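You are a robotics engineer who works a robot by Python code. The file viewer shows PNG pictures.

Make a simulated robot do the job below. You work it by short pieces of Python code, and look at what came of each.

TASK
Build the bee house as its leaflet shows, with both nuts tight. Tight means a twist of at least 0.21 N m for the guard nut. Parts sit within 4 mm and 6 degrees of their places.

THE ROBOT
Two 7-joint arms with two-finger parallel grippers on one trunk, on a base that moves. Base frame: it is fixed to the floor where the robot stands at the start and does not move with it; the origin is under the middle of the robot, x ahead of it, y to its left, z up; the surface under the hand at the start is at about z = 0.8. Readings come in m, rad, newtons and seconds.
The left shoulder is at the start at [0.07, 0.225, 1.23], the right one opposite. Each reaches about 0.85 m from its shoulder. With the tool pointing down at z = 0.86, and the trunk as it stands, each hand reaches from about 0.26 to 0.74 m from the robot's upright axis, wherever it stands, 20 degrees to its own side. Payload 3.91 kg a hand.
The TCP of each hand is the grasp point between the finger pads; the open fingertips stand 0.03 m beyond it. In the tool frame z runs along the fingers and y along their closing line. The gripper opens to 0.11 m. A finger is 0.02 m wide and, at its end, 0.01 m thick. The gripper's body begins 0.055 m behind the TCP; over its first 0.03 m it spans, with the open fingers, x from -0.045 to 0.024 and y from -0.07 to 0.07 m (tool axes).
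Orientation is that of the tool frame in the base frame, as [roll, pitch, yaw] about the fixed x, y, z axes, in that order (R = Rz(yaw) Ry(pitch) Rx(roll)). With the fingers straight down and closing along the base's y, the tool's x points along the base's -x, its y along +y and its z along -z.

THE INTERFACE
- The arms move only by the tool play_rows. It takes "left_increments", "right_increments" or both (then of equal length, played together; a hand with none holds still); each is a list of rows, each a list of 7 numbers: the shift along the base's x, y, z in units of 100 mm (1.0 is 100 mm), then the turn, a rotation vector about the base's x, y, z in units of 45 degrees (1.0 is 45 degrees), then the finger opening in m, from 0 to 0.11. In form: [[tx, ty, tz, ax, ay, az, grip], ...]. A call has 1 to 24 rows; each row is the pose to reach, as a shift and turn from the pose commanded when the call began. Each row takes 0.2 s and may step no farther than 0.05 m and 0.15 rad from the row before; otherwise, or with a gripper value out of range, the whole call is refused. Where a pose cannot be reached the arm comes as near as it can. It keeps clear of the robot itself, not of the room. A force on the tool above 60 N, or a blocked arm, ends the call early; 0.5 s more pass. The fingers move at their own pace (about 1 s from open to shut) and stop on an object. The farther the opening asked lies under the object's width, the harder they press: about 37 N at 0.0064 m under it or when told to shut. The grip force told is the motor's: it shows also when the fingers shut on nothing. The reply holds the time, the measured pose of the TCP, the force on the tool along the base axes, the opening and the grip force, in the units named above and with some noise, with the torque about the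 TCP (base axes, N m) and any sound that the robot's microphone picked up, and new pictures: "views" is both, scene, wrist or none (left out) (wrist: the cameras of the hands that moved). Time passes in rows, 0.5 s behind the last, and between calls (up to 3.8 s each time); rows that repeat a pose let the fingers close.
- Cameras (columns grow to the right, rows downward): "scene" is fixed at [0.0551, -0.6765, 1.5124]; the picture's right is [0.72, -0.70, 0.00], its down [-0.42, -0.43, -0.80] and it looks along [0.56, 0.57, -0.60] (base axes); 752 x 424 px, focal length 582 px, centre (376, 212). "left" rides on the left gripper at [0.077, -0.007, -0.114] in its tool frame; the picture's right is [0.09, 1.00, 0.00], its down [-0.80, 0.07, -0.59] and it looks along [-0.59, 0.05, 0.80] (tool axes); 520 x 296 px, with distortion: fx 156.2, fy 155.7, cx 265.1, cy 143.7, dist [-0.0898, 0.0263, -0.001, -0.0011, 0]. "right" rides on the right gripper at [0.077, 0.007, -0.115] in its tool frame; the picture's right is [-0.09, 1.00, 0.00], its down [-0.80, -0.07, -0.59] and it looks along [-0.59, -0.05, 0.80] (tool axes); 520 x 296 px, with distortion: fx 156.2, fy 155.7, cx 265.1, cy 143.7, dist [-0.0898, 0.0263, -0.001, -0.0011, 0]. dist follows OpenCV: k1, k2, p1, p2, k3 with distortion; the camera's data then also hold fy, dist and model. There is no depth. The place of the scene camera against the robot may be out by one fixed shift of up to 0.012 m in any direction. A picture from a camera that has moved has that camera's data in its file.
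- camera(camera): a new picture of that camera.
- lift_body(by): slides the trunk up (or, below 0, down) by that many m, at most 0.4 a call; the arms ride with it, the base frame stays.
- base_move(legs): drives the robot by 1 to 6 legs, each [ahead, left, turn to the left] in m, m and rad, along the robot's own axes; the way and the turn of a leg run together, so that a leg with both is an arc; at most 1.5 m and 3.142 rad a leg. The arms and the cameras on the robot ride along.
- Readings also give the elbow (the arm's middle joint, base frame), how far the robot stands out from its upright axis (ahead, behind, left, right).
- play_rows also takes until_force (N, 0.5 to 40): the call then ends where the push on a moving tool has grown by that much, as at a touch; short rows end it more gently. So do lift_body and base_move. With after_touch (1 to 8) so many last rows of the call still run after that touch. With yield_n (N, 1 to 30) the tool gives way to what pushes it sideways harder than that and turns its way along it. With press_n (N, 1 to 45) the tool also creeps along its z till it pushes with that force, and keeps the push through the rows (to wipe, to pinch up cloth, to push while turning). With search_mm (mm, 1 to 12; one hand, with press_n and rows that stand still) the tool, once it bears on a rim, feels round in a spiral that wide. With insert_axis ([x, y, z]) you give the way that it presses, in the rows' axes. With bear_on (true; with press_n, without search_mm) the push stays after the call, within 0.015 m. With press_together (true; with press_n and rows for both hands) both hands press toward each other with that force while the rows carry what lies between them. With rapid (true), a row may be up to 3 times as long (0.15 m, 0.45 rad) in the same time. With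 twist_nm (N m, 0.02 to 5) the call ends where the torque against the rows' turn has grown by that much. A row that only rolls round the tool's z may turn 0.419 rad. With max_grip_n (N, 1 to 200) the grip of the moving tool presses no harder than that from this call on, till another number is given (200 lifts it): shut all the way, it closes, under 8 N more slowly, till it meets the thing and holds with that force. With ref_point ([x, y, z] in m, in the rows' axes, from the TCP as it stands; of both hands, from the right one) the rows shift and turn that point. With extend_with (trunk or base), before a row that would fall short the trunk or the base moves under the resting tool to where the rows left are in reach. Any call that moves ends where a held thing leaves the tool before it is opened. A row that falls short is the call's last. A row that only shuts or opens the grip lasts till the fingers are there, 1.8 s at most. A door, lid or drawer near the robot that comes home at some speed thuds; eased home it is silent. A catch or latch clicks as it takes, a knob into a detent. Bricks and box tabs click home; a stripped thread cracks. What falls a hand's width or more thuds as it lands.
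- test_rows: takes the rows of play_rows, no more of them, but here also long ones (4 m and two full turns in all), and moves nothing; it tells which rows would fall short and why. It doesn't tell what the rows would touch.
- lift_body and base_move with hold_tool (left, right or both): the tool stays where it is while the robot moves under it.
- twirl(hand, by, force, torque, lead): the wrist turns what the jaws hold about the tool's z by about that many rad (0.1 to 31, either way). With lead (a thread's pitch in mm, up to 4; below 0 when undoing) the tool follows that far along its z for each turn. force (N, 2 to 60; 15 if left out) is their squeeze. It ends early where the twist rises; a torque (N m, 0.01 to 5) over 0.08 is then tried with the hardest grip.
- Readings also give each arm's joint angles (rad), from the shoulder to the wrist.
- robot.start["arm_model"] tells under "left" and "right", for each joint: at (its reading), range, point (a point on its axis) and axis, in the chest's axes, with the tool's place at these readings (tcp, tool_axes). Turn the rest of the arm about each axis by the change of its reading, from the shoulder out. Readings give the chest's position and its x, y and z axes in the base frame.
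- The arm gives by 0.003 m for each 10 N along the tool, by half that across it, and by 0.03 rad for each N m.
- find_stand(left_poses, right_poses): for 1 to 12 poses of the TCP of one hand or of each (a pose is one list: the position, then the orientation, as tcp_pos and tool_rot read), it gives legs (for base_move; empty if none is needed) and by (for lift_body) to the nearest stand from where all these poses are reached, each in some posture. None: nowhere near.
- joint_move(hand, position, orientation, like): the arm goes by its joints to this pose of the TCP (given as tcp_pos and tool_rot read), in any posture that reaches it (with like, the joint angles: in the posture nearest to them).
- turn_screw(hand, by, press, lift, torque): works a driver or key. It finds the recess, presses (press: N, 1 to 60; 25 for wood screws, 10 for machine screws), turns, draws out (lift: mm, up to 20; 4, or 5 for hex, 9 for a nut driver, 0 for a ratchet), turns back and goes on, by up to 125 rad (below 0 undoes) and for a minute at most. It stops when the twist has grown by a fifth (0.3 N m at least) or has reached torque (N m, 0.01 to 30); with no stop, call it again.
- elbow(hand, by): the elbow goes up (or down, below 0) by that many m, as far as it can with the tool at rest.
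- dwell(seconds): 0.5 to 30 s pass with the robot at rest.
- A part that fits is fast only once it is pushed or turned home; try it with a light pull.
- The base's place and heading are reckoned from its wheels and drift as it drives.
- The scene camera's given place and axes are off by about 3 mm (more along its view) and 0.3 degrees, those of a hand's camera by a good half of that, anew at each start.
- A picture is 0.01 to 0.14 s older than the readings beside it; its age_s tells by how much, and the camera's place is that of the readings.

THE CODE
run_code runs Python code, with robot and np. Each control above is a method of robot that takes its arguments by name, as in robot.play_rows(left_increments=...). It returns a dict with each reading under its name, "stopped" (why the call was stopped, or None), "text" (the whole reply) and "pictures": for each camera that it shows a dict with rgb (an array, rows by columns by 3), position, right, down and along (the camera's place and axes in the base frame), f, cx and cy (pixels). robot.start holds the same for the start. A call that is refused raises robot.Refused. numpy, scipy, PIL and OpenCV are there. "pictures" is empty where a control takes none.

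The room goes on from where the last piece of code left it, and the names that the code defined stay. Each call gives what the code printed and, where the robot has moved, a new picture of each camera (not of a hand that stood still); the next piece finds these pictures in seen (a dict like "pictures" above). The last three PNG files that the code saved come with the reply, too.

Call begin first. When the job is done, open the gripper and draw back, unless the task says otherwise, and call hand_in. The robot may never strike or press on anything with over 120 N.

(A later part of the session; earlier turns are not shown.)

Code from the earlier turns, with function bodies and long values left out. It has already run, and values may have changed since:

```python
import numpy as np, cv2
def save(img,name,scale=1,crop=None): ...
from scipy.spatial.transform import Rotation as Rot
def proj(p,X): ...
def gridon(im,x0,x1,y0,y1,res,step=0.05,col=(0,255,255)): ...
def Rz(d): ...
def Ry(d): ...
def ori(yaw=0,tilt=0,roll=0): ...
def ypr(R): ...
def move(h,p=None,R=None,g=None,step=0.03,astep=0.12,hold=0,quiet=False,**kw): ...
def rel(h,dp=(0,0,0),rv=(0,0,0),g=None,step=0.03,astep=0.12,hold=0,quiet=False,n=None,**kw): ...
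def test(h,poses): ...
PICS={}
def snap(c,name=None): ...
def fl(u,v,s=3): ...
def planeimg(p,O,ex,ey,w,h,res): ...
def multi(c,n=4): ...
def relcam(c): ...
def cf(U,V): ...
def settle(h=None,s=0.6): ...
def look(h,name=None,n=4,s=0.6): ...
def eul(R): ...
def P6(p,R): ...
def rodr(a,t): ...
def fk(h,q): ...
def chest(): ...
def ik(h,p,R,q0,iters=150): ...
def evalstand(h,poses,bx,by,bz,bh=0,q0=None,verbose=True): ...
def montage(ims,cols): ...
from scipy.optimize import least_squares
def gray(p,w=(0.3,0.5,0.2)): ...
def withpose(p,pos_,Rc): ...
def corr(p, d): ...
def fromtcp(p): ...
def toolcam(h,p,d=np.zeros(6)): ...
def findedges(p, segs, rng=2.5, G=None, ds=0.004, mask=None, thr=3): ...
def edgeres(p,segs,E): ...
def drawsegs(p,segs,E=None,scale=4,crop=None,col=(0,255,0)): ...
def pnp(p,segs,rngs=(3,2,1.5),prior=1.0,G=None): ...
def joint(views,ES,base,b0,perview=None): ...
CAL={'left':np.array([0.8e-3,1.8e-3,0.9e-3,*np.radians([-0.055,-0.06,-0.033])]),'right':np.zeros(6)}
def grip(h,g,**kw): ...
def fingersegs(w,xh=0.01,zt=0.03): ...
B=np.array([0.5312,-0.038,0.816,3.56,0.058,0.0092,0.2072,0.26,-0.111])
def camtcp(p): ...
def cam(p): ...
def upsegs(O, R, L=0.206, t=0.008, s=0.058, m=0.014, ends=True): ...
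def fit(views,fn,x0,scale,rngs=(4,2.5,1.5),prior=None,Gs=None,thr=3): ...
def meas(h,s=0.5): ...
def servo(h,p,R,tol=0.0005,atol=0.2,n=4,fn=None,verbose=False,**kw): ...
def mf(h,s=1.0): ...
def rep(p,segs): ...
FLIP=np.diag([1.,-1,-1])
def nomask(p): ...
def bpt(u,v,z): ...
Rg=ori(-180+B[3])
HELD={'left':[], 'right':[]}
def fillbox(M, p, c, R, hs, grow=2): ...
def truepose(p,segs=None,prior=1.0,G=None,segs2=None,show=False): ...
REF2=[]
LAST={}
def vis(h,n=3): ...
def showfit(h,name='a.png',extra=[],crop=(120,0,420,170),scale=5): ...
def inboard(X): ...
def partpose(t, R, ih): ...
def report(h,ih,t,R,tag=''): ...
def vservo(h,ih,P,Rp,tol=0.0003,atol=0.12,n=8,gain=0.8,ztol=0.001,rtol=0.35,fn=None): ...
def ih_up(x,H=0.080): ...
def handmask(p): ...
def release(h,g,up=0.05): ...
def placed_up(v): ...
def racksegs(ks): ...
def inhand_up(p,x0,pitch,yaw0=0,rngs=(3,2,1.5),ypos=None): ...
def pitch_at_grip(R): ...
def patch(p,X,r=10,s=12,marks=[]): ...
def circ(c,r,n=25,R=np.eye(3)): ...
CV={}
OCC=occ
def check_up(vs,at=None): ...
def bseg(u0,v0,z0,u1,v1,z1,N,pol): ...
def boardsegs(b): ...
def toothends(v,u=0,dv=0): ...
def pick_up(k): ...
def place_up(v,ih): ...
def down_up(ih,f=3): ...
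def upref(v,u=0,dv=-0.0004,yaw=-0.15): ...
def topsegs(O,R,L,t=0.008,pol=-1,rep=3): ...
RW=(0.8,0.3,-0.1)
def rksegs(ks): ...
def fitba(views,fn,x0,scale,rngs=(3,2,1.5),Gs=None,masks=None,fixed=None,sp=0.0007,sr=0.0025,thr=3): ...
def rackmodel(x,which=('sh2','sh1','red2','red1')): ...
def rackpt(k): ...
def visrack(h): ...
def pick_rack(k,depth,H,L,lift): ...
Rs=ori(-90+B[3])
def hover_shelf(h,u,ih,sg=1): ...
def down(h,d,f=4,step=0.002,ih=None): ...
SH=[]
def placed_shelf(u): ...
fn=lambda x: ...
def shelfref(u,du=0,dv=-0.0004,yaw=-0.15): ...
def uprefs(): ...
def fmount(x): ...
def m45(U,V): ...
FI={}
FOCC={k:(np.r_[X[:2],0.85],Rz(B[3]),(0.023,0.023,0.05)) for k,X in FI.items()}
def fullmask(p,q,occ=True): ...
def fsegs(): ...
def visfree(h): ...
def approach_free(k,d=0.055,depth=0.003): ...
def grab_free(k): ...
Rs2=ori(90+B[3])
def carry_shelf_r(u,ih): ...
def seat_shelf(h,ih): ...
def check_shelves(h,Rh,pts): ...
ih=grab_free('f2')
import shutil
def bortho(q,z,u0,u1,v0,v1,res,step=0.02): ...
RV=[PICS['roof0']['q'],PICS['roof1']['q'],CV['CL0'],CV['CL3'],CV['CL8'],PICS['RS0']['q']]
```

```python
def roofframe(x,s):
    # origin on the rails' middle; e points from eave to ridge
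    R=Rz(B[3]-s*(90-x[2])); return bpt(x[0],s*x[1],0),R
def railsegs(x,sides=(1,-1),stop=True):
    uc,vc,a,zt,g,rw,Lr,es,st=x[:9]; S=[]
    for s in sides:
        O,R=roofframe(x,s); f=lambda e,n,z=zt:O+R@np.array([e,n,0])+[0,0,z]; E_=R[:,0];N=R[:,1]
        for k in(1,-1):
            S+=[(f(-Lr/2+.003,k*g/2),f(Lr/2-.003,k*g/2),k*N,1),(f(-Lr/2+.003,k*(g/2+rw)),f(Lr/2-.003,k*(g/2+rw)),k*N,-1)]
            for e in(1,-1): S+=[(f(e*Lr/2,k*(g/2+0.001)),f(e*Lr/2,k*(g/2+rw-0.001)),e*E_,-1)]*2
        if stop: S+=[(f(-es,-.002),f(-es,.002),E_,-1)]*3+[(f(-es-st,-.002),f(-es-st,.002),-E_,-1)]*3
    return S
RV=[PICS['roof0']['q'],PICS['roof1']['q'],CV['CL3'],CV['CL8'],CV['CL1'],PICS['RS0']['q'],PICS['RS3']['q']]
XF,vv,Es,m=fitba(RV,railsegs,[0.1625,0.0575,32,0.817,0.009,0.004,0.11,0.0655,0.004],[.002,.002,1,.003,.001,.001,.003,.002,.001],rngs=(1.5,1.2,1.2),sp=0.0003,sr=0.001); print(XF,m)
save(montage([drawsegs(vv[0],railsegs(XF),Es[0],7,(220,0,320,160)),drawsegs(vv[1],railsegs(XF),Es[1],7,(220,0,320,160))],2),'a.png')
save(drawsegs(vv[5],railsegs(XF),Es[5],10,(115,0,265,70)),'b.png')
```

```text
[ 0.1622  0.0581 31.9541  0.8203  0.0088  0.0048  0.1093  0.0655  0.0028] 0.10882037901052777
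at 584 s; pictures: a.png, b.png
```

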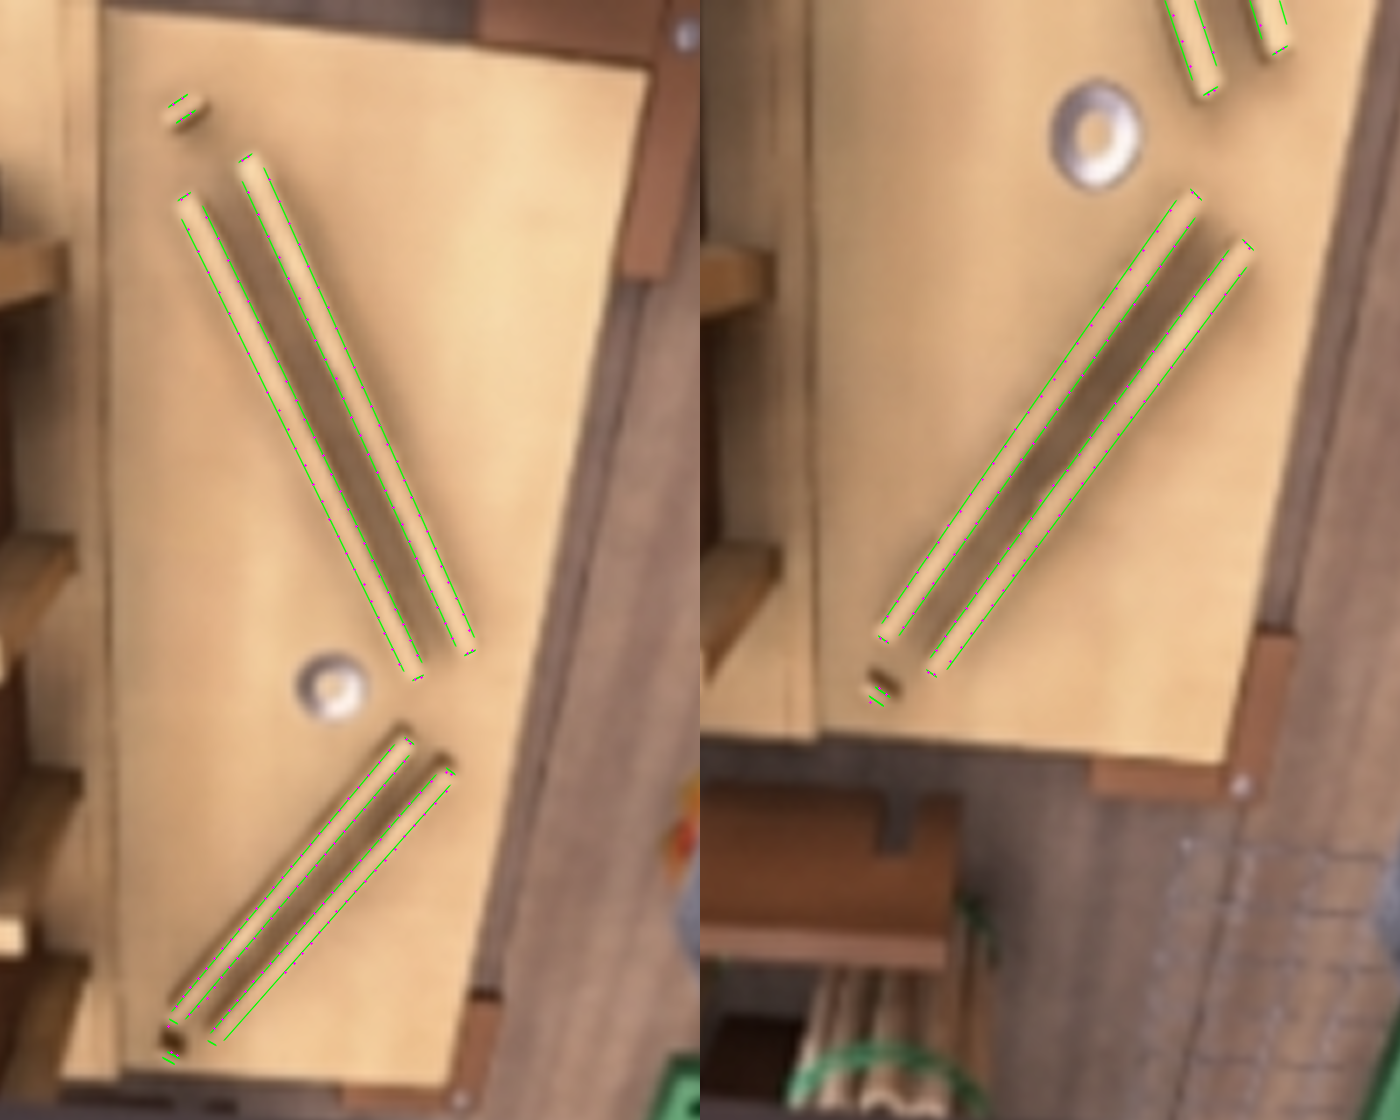

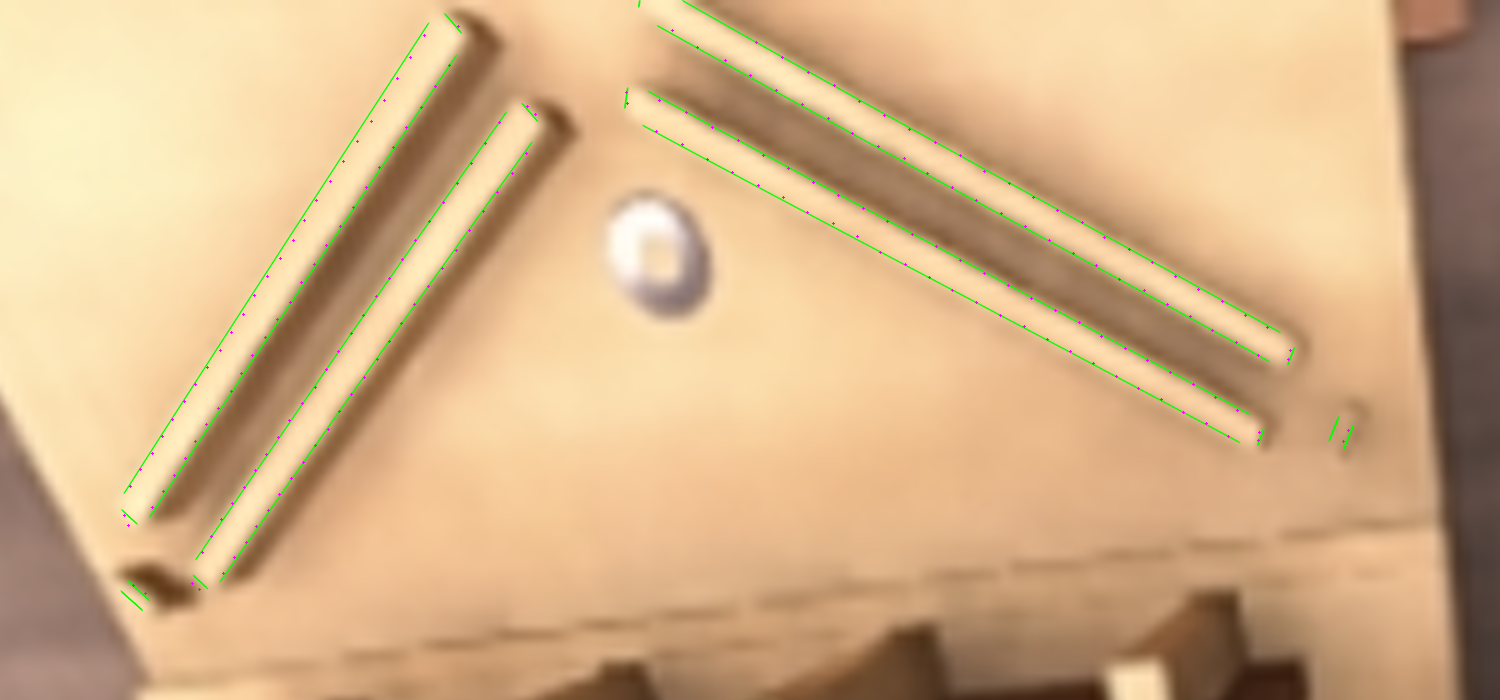

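```python
def farsegs(x): return [bseg(x[0],-0.09,x[1],x[0],0.09,x[1],(1,0,0),-1),bseg(0.12,0.13,x[1],0.18,0.13,x[1],(0,1,0),-1),bseg(0.12,-0.13,x[1],0.18,-0.13,x[1],(0,-1,0),-1)]
XE,Es,m=fit(vv,farsegs,[0.2145,0.810],[.003,.003],rngs=(2.5,1.5,1.2)); print(XE,m,[len(e) for e in Es])
_bs2=boardsegs
def boardsegs(b): return _bs2(b)+farsegs(XE)+railsegs(XF,stop=False)
move('left',[0.53,0.22,1.02],Rg,g=0.028,quiet=True)
ih=pick_rack('red2',0.005,0.110,0.130,0.14)
def inhand_plate(h,ih,L,H,name='c.png'):
    p=look(h,'heldr'); tc=toolcam(h,p,CAL[h])
    def fn(y):
        Rp=Rz(y[3])@Ry(y[4])@FLIP; O=y[:3]; f=lambda u,v,w=0:O+Rp@np.array([u,v,w]); U=Rp[:,0];V=Rp[:,1]
        S=[(f(0.02,s*.0041),f(L/2-.002,s*.0041),s*V,-1) for s in(1,-1)]
        return S+[(f(L/2,-.002),f(L/2,.002),U,-1)]*4+[(f(L/2,-.002,-H),f(L/2,.002,-H),U,0)]*4
    top=ih[0]+ih[1]@[0,0,H]; e=Rot.from_matrix(ih[1]@FLIP).as_euler('ZYX',degrees=True)
    y0=np.r_[top,e[:2]]; y=y0.copy(); sc_=np.array([.001,.0005,.0007,0.15,0.2])
    for rg in(1.5,1.2):
        E=findedges(tc,fn(y),rg,mask=nomask(p),ds=0.002,G=gray(p,RW))
        y=least_squares(lambda y:np.r_[edgeres(tc,fn(y),E),0.3*(y-y0)/sc_],y,loss='soft_l1',f_scale=0.3,x_scale=sc_).x
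    print('prior',y0,'fit',y,len(E)); save(drawsegs(tc,fn(y),E,8,(215,20,325,165)),name)
    return ih_up(y,H)
ih2=inhand_plate('left',ih,0.130,0.110)
```

```text
[0.2151 0.8086] 0.0997671085609172 [68, 42, 58, 42, 55, 28, 71]
  err [ -2.35   1.39 -24.17] [ 0.34 -0.01 -0.41]
  err [ 1.47 -1.13  1.15] [-0.35 -0.16  0.13]
  err [ 0.41 -0.05  0.32] [-0.21 -0.14  0.15]
  err [ 1.4  -0.69  1.56] [0.02 0.14 0.12]
  err [ 1.08 -0.01  0.07] [0.04 0.17 0.13]
  err [-0.85  0.83  0.14] [ 0.1  -0.51  0.12]
  err [1.48 0.26 1.29] [-0.11  0.41 -0.21]
left t 596.5 p [0.5336 0.1964 0.9064] ytr [-176.16   -0.29   -0.21] F [ 0.1  0.4 -0.1] T [-0.04  0.01 -0.01] w 0.0072 gf 36.8 stop None
in hand [ 0.0015 -0.     -0.0065] -0.40477002701576514
left t 599.6 p [0.5339 0.1955 1.0461] ytr [-176.16   -0.34   -0.26] F [-0.9 -0.3 -0.2] T [ 0.04 -0.01  0.01] w 0.0071 gf 36.8 stop None
  >> left joints allow a turn about the tool's z of: [2.443, -3.491]
prior [ 0.0015  0.0003 -0.0065  0.03   -0.4048] fit [ 0.0007  0.0013  0.011   0.0759 -0.493 ] 50
at 600 s; pictures: scene, left, a.png, c.png
```

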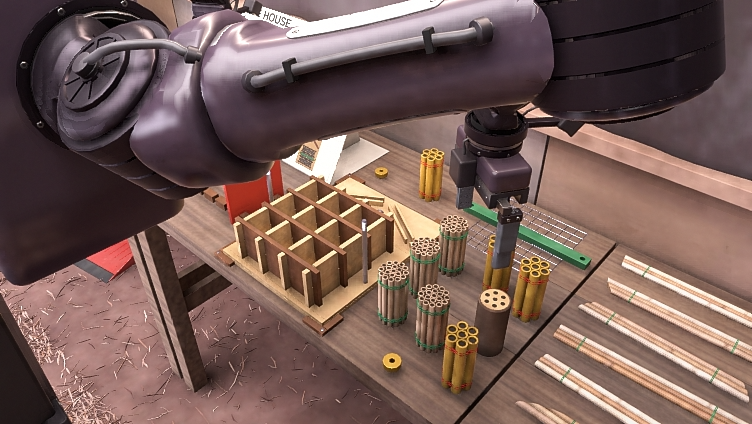

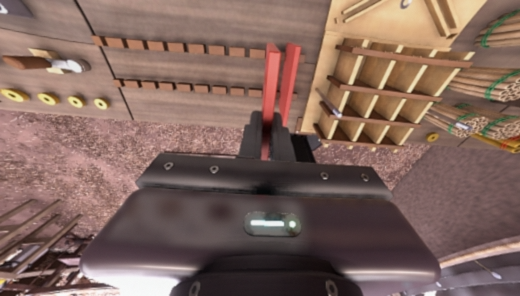

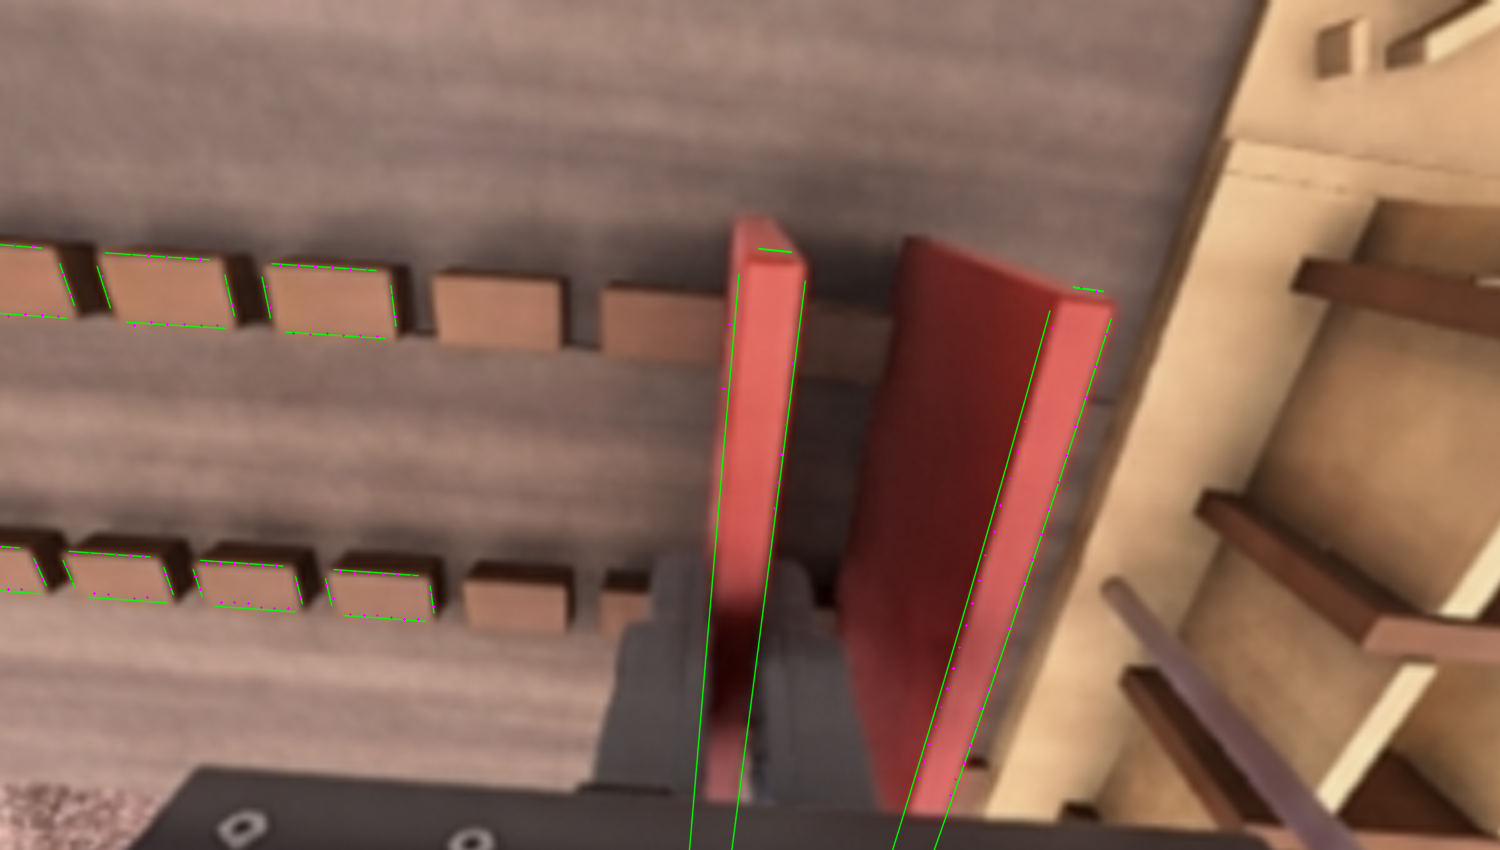

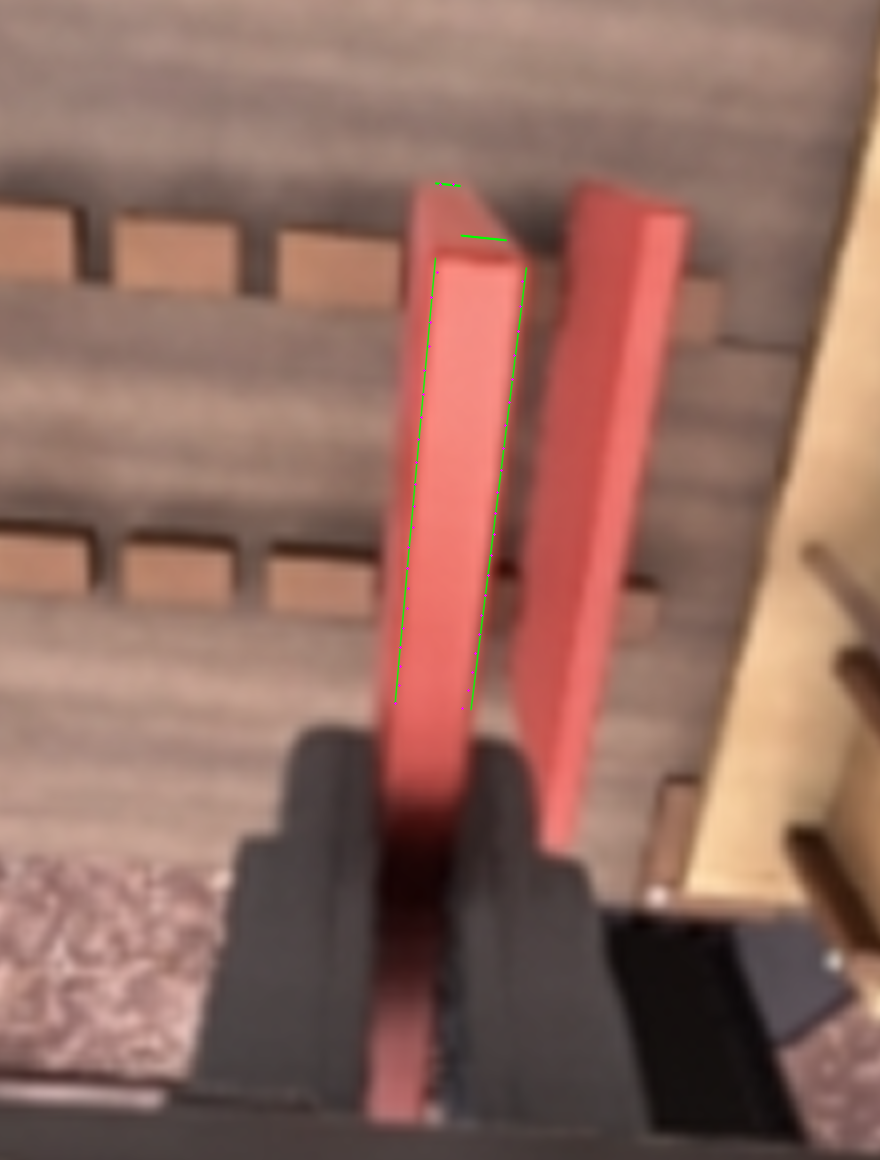

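```python
tc=toolcam('left',PICS['heldr'],CAL['left']); print(proj(tc,ih[0]+ih[1]@[0.065,0,0]),proj(tc,ih[0]+ih[1]@[0.065,0,0.11]))
def roofpose(s,e,z,flip=False):
    O,R=roofframe(XF,s); return O+R@np.array([e,0,0])+[0,0,z], (R@Rz(180) if flip else R)
def tcp_for(ih,P,Rp):
    R=Rp@ih[1].T; return P-R@ih[0],R
P,Rp=roofpose(-1,0.0015,0.97); t,R=tcp_for(ih,P,Rp); print(t,ypr(R))
r=test('left',[([0.53,0.19,1.075],Rg),(t,R),tcp_for(ih,*roofpose(-1,0.0015,0.81))])
move('left',[0.53,0.19,1.075],Rg,quiet=True); move('left',t,R,quiet=True)
move('left',*tcp_for(ih,*roofpose(-1,0.0015,0.90)),until_force=4)
vservo('left',ih,*roofpose(-1,0.0015,0.85),tol=0.0015,atol=0.6,ztol=0.003,n=2)
vservo('left',ih,*roofpose(-1,0.0015,0.8235),tol=0.0004,atol=0.3,n=6,gain=0.6)
showfit('left')
```

```text
[[270.0391  42.3529]] [[274.7827  50.1604]]
[ 0.6965 -0.0857  1.0735] [-118.3641   -0.4048    0.0002]
every row is in reach
left t 607.6 p [ 0.6985 -0.0845  1.0038] ytr [-118.41   -0.4     0.09] F [-0.2  0.  -0.3] T [ 0.    0.   -0.03] w 0.0071 gf 37.7 stop None
  >> left joints allow a turn about the tool's z of: [4.014, -2.443]
  err [ -2.5    0.58 -48.95] [-0.32  0.07  0.09]
  err [ 0.21 -0.16  1.15] [-0.32  0.05  0.08]
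  err [  0.49  -0.12 -25.39] [-0.33  0.04  0.09]
  err [-0.76  0.21 -0.48] [ 0.19  0.23 -0.53]
  err [-0.04 -0.64 -0.44] [ 0.16  0.17 -0.05]
  err [-0.33 -0.11  0.31] [-0.04  0.15 -0.02]
at 613 s; pictures: scene, left, a.png
```

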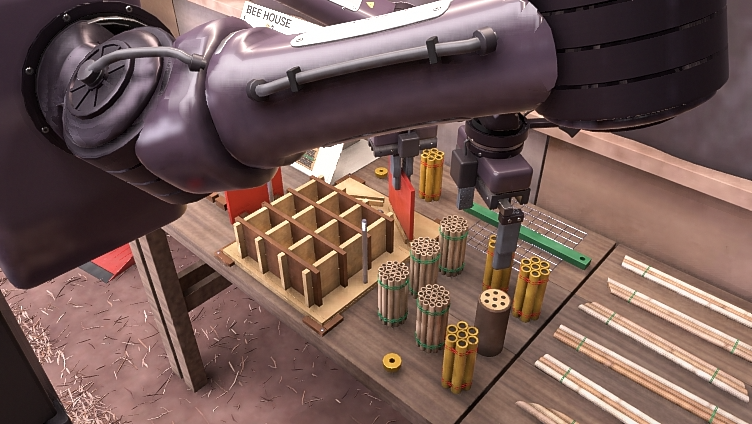

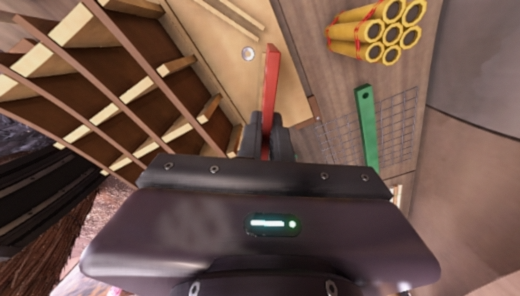

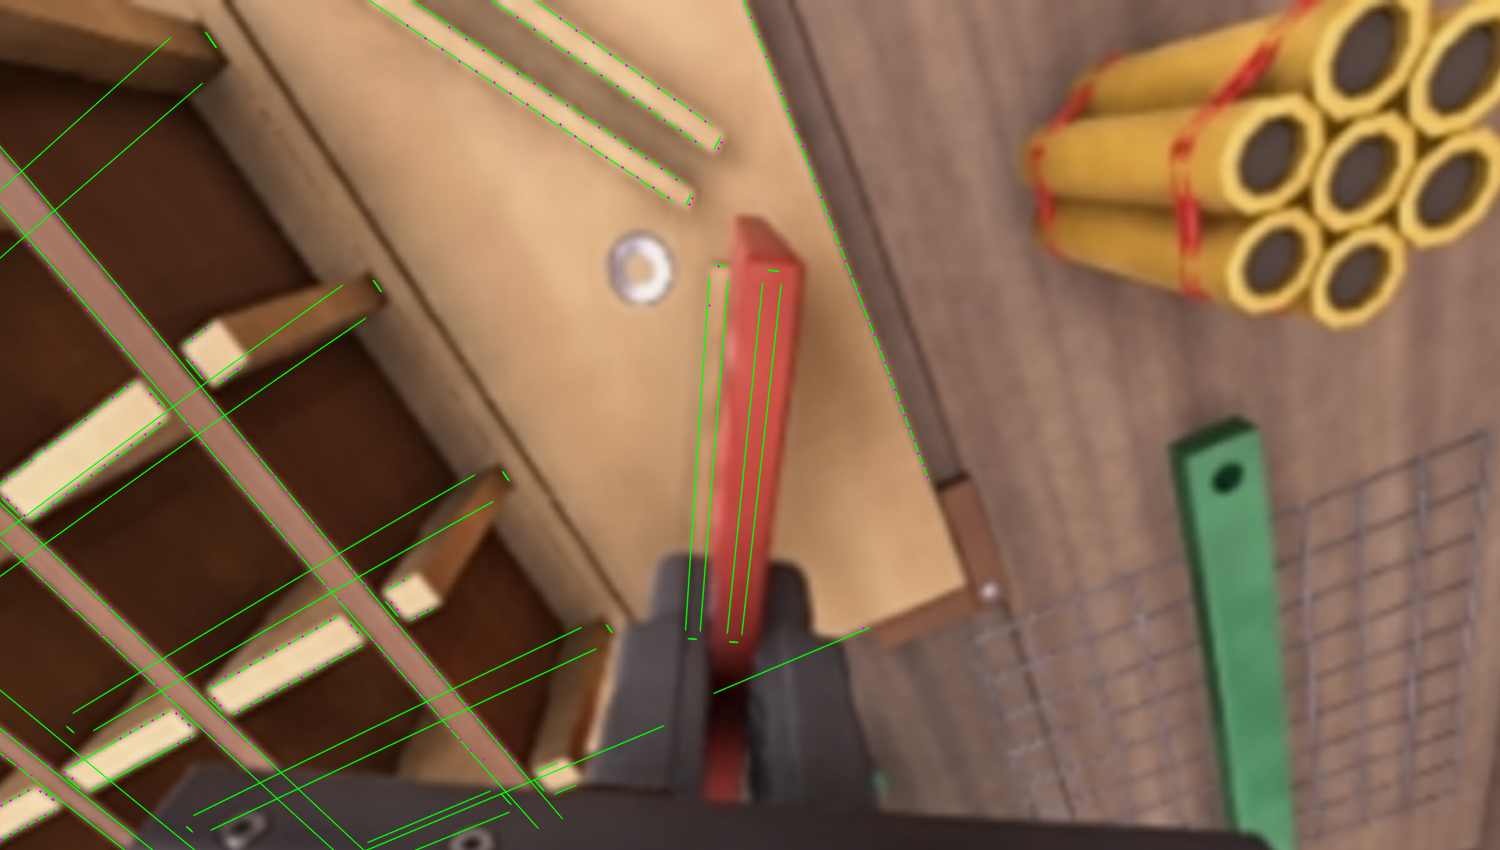

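```python
def rep_roof(s,ih):
    t,R=vis('left'); P,Rp=partpose(t,R,ih); O,Rr_=roofframe(XF,s)
    print('roof e,n,z',np.round(Rr_.T@(P-O)*1e3,2),np.round(Rot.from_matrix(Rr_.T@Rp).as_euler('ZYX',degrees=True),2))
down('left',0.019,f=3,step=0.001); rep_roof(-1,ih)
```

```text
stopped [-0.46 -0.02 -0.02] [ 0.06 -0.01  0.01]
roof e,n,z [  1.21   0.47 821.53] [ 0.07  0.06 -0.03]
at 616 s; pictures: scene
```

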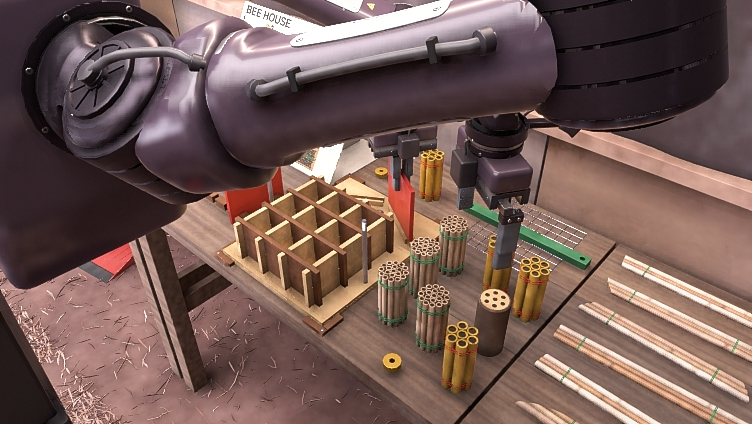

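```python
O,Rr_=roofframe(XF,-1)
rel('left',-0.001*Rr_[:,1]+[0,0,0.0007],quiet=True); rep_roof(-1,ih)
down('left',0.018,f=3,step=0.001); rep_roof(-1,ih)
```

```text
roof e,n,z [  1.11  -0.54 821.44] [ 0.08  0.08 -0.03]
stopped [ 0.64  0.29 -0.19] [ 0.03 -0.18 -0.04]
roof e,n,z [  0.81  -0.45 809.71] [-0.08  0.35  0.18]
at 622 s; pictures: scene, left
```

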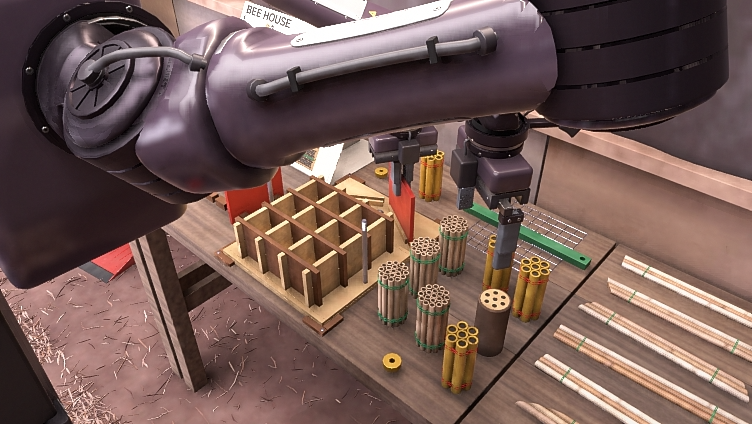

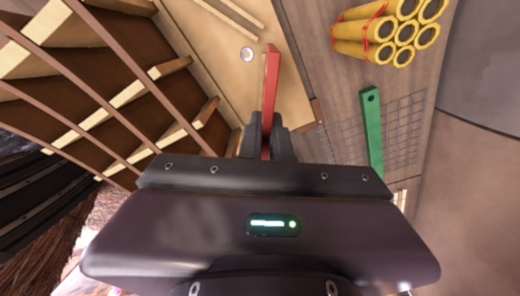

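```python
rel('left',-0.002*Rr_[:,0],n=4,until_force=2,quiet=True); print(mf('left')); 
down('left',0.004,f=5,step=0.001); rep_roof(-1,ih)
release('left',0.022,0.07)
def placed_roof(s):
    O,R=roofframe(XF,s); OCC.append((O+[0,0,0.8645],R,(0.066,0.0045,0.056))); ROOFOCC.append(OCC[-1])
ROOFOCC=[]; placed_roof(-1)
def fullmask(p,q,occ=True):
    M=handmask(p)
    if p.get('cam') in HELD:
        tc=toolcam(p['cam'],p,CAL[p['cam']])
        for b in HELD[p['cam']]: fillbox(M,tc,*b)
    for b in (OCC if occ else ROOFOCC)+list(FOCC.values()): fillbox(M,q,*b)
    return M
move('left',[0.66,-0.02,1.04],ori(-140),quiet=True)
move('left',[0.536,0.16,1.03],Rg,g=0.028,quiet=True)
ih=pick_rack('red1',0.005,0.110,0.130,0.16)
p=look('left','heldr'); tc=toolcam('left',p,CAL['left']); f=lambda u,v,w:ih[0]+ih[1]@np.array([u,v,w])
save(drawsegs(tc,[(f(.065,s*.004,0),f(.065,s*.004,.11)) for s in(1,-1)]+[(f(.065,-.004,w),f(.065,.004,w)) for w in(0,.11)]+[(f(0,s*.004,.11),f(.065,s*.004,.11)) for s in(1,-1)],None,10,(235,25,305,125)),'c.png')
```

```text
[ 0.17 -0.17 -0.2 ]
stopped [ 0.59  0.83 -0.23] [ 0.08 -0.09 -0.02]
roof e,n,z [ -0.45  -0.54 809.41] [-0.03  0.03  0.24]
left t 631.2 p [ 0.696  -0.0876  0.984 ] ytr [-118.41   -0.34   -0.26] F [ 0.5 -0.6  0.2] T [0.02 0.05 0.01] w 0.0223 gf 0.1 stop None
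  err [  1.14   1.64 -22.42] [ 0.53 -0.03  0.22]
  err [-1.22  0.47  0.73] [-0.31 -0.3   0.22]
  err [-0.03  0.69  0.25] [-0.04  0.05  0.24]
  err [-1.67  0.22  1.5 ] [-0.2   0.03  0.19]
  err [ 0.65  0.05 -0.03] [-0.24  0.27 -0.09]
left t 644.2 p [0.5367 0.1561 0.9059] ytr [-176.28   -0.11   -0.26] F [0.  0.2 0. ] T [-0.07 -0.04 -0.01] w 0.0073 gf 36.8 stop None
in hand [-0.0002 -0.0006 -0.0051] -0.00483516006135968
left t 647.6 p [0.538  0.154  1.0687] ytr [-176.33   -0.29   -0.26] F [ 0.  -0.2 -0.8] T [ 0.01 -0.01  0.01] w 0.0073 gf 36.9 stop None
  >> left joints allow a turn about the tool's z of: [2.618, -3.316]
at 648 s; pictures: scene, left, a.png, c.png
```

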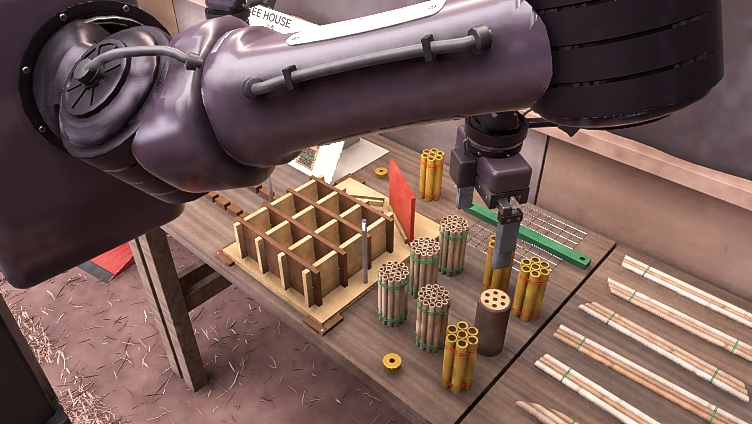

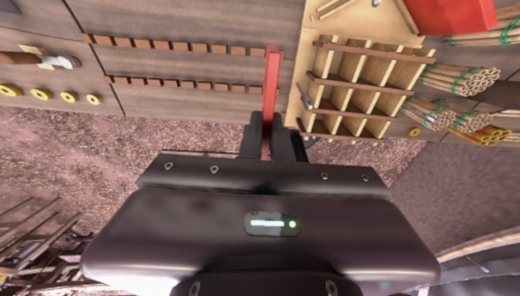

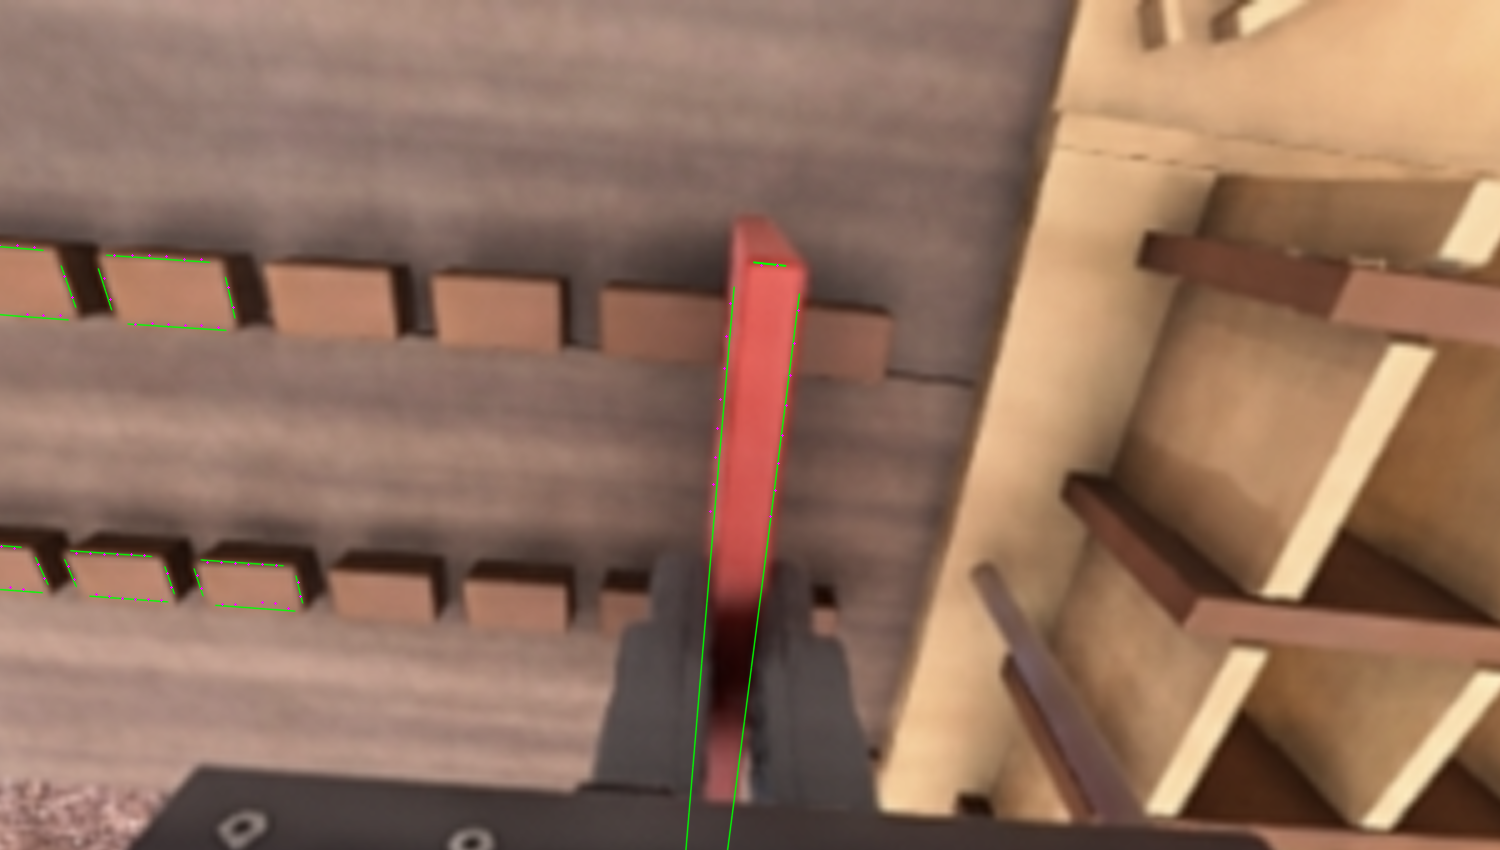

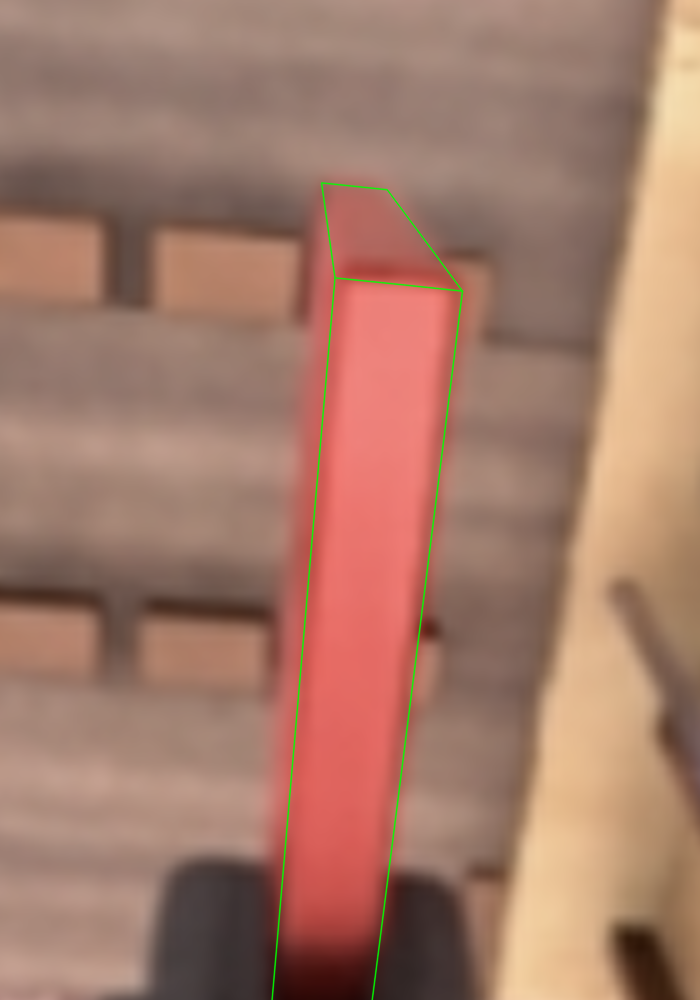

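```python
ih=(ih[0]+[0,-0.00045,0],ih[1])
t,R=tcp_for(ih,*roofpose(1,-0.006,0.97,True)); print(t,ypr(R))
move('left',[0.55,0.14,1.08],Rg,quiet=True); move('left',t,R,quiet=True)
vservo('left',ih,*roofpose(1,-0.006,0.935,True),tol=0.0012,atol=0.6,ztol=0.003,n=2)
down('left',0.05,f=3,step=0.005)
vservo('left',ih,*roofpose(1,-0.005,0.88,True),tol=0.0012,atol=0.6,ztol=0.003,n=2)
down('left',0.05,f=3,step=0.005)
vservo('left',ih,*roofpose(1,-0.003,0.826,True),tol=0.0012,atol=0.6,ztol=0.003,n=1)
vservo('left',ih,*roofpose(1,0.001,0.8245,True),tol=0.0004,atol=0.3,n=6,gain=0.6)
showfit('left')
```

```text
[0.686  0.0352 1.0749] [-54.4559  -0.0048   0.    ]
  err [  0.47  -0.07 -35.66] [-0.46  0.59  0.06]
  err [ 1.43 -0.84  0.3 ] [-0.01 -0.31  0.18]
  err [ 0.01 -0.58 -1.43] [-0.01 -0.3   0.16]
free [ 0.07  0.   -0.63] [0.   0.   0.02]
  err [ 0.82 -1.68 -5.49] [-0.02 -0.3   0.15]
  err [-0.56 -0.17  0.34] [-0.05  0.33 -0.33]
free [ 0.05  0.01 -0.68] [-0.01 -0.03 -0.03]
  err [ 1.13 -1.29 -3.59] [-0.1   0.15 -0.28]
  err [-0.23 -0.52 -0.64] [ 0.19 -0.31  0.25]
  err [ 2.02 -3.86 -2.03] [ 0.19 -0.34  0.24]
  err [ 0.32 -0.33  0.84] [-0.22  0.01 -0.25]
at 668 s; pictures: scene, left, a.png
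```

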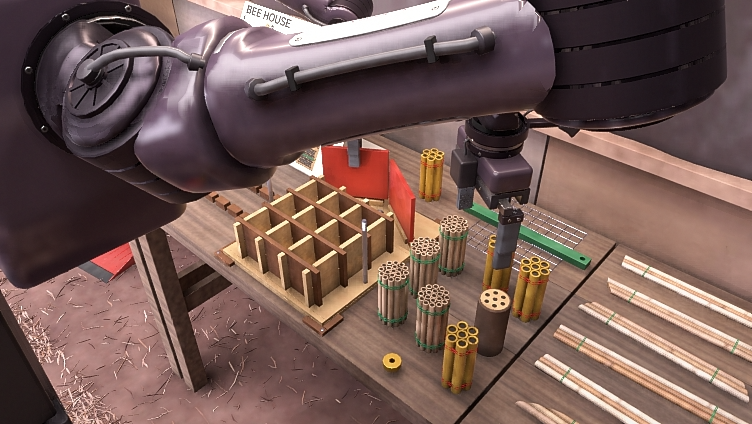

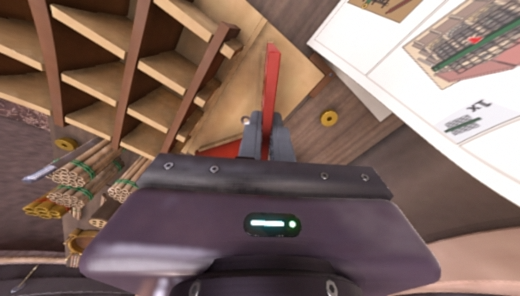

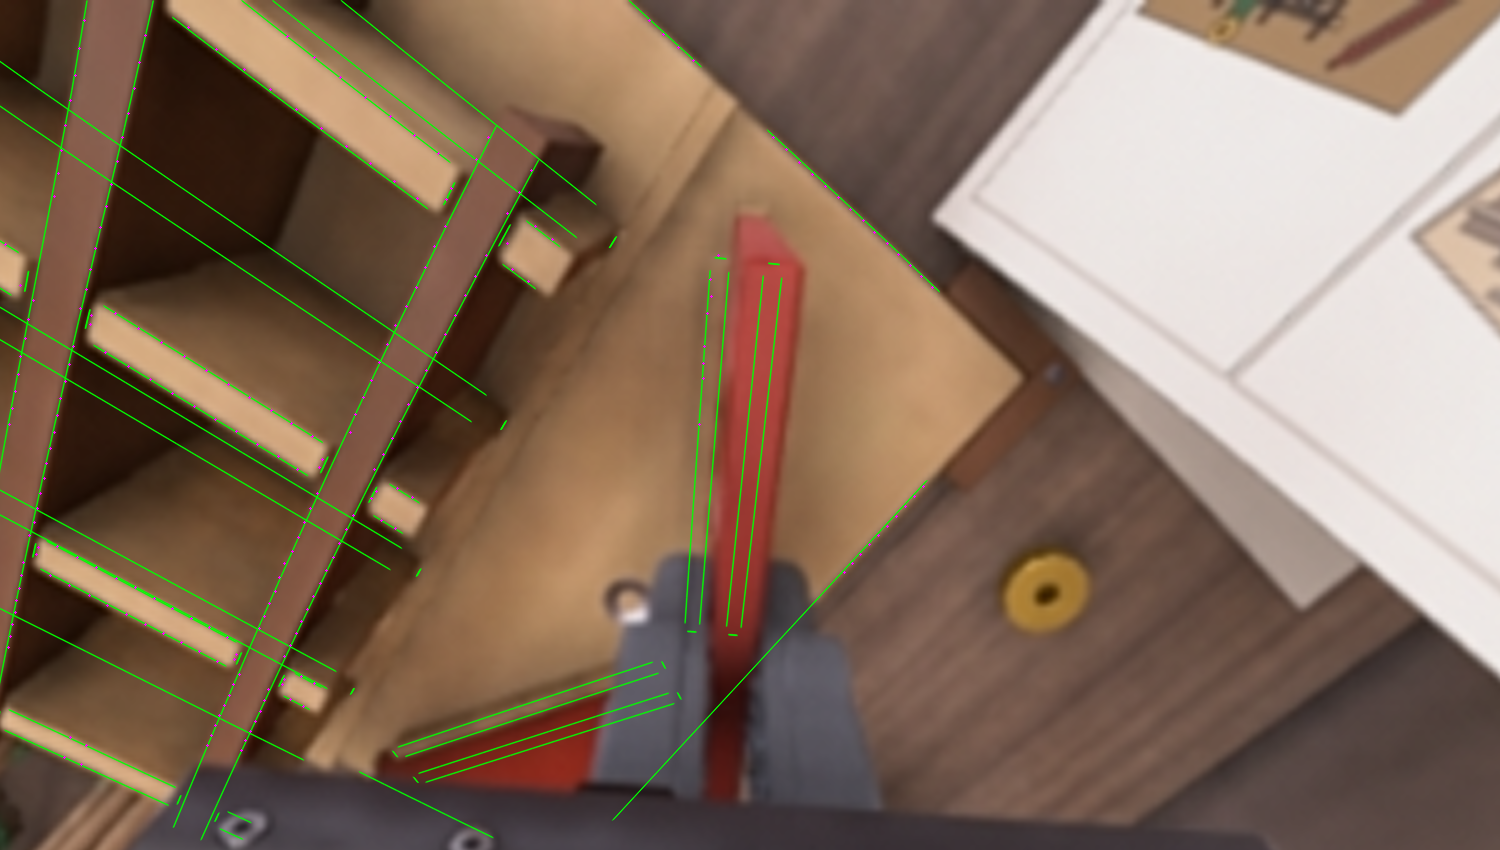

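```python
O,Rr_=roofframe(XF,1)
rel('left',0.0006*Rr_[:,0],quiet=True); rep_roof(1,ih)
down('left',0.02,f=3,step=0.001); rep_roof(1,ih)
save(LAST['left']['rgb'],'a.png',10,(235,25,305,125))
```

```text
roof e,n,z [  0.66  -0.15 823.68] [-179.76   -0.19   -0.13]
stopped [ 0.26  0.16 -0.38] [ 0.06 -0.02 -0.01]
roof e,n,z [  1.34  -0.71 821.  ] [-179.78   -0.22   -0.18]
at 672 s; pictures: scene, a.png
```

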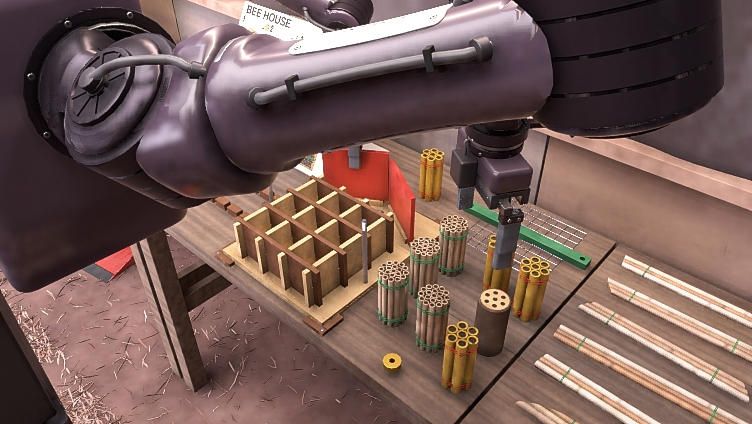

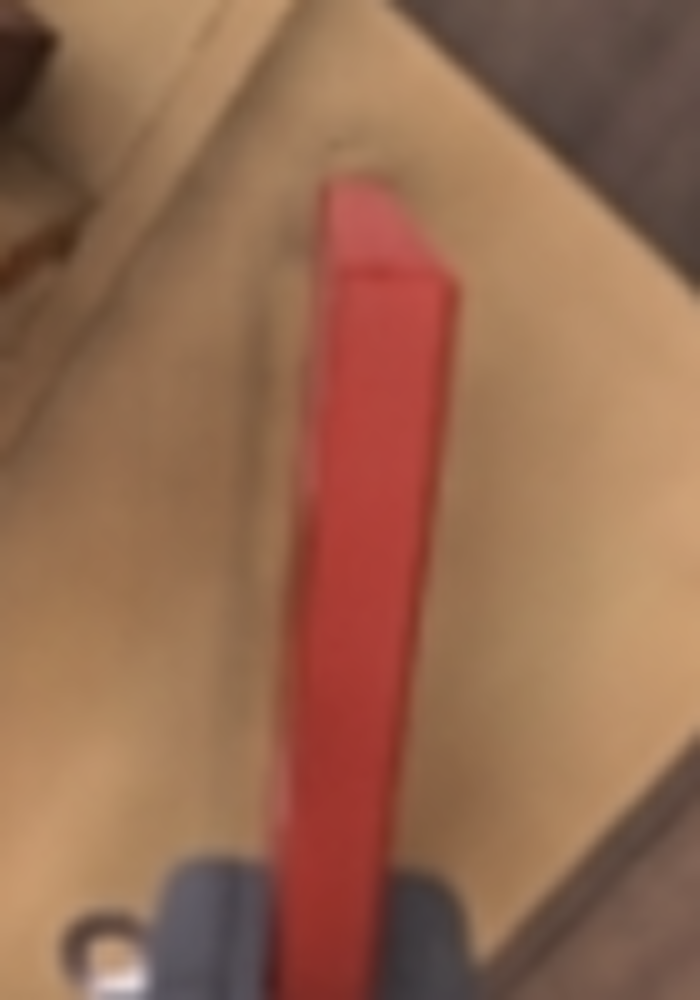

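```python
rel('left',0.0009*Rr_[:,1]+[0,0,0.0007],quiet=True); rep_roof(1,ih)
down('left',0.018,f=3,step=0.001); rep_roof(1,ih)
```

```text
roof e,n,z [  1.36  -0.67 821.06] [-179.76   -0.21   -0.18]
stopped [ 0.16 -0.33 -0.53] [-0.04  0.03 -0.02]
roof e,n,z [  0.97   0.02 809.27] [-179.84   -0.32   -0.04]
at 678 s; pictures: scene, left
```

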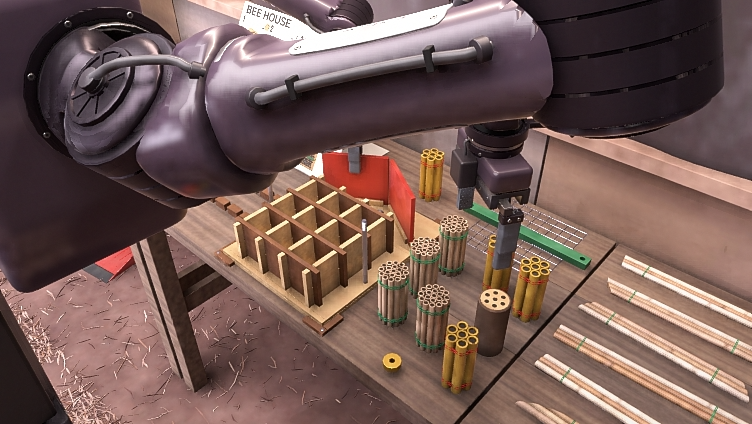

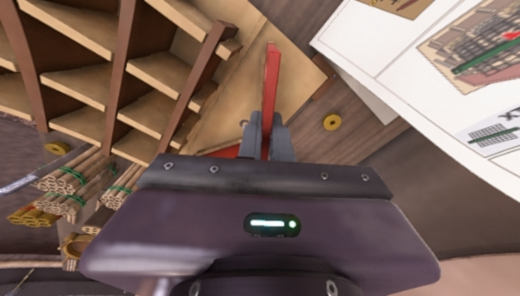

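```python
rel('left',-0.0015*Rr_[:,0],n=3,until_force=2,quiet=True)
down('left',0.004,f=5,step=0.001); rep_roof(1,ih)
release('left',0.022,0.08); placed_roof(1)
vs=[]
for P in [bpt(0.13,0.01,1.02),bpt(0.20,-0.03,1.03)]:
    move('left',P,Rs,g=0.11,quiet=True); grip('left',0.11); vis('left'); vs.append(LAST['left']['q']); PICS['roofchk%d'%len(vs)]=LAST['left']
S=[]; RT={}
for s in(1,-1):
    O,R=roofframe(XF,s); a=np.degrees(np.arctan2(R[1,0],R[0,0]))
    fn=lambda x:topsegs(x[:3],Rz(x[3])@Ry(x[4]),0.129,0.007,pol=0)
    x,Es,m=fit(vs,fn,np.r_[O[:2],0.9195,a,0],[.002,.002,.002,1,1],rngs=(1.5,1.2),Gs=[gray(q,(0.2,1,0)) for q in vs]); print(s,np.round(R.T@(x[:3]-O)*1e3,2),np.round([x[3]-a,x[4]],2),round(m,2)); S+=fn(x); RT[s]=x
save(montage([drawsegs(q,S,None,4,(100,0,440,160)) for q in vs],1),'c.png')
```

```text
stopped [ 1.1  -1.67 -0.2 ] [-0.17 -0.11  0.  ]
roof e,n,z [  1.07   0.15 809.88] [-179.79    0.19   -0.15]
left t 686.5 p [0.6897 0.032  0.9942] ytr [-54.18   0.4    0.09] F [ 0.3 -0.2  0.8] T [-0.02  0.    0.  ] w 0.0221 gf 0.0 stop None
1 [ -0.17  -0.1  924.92] [0.44 1.04] 0.14
-1 [ -1.67  -0.65 917.32] [-0.18  0.53] 0.19
at 692 s; pictures: scene, left, c.png
```

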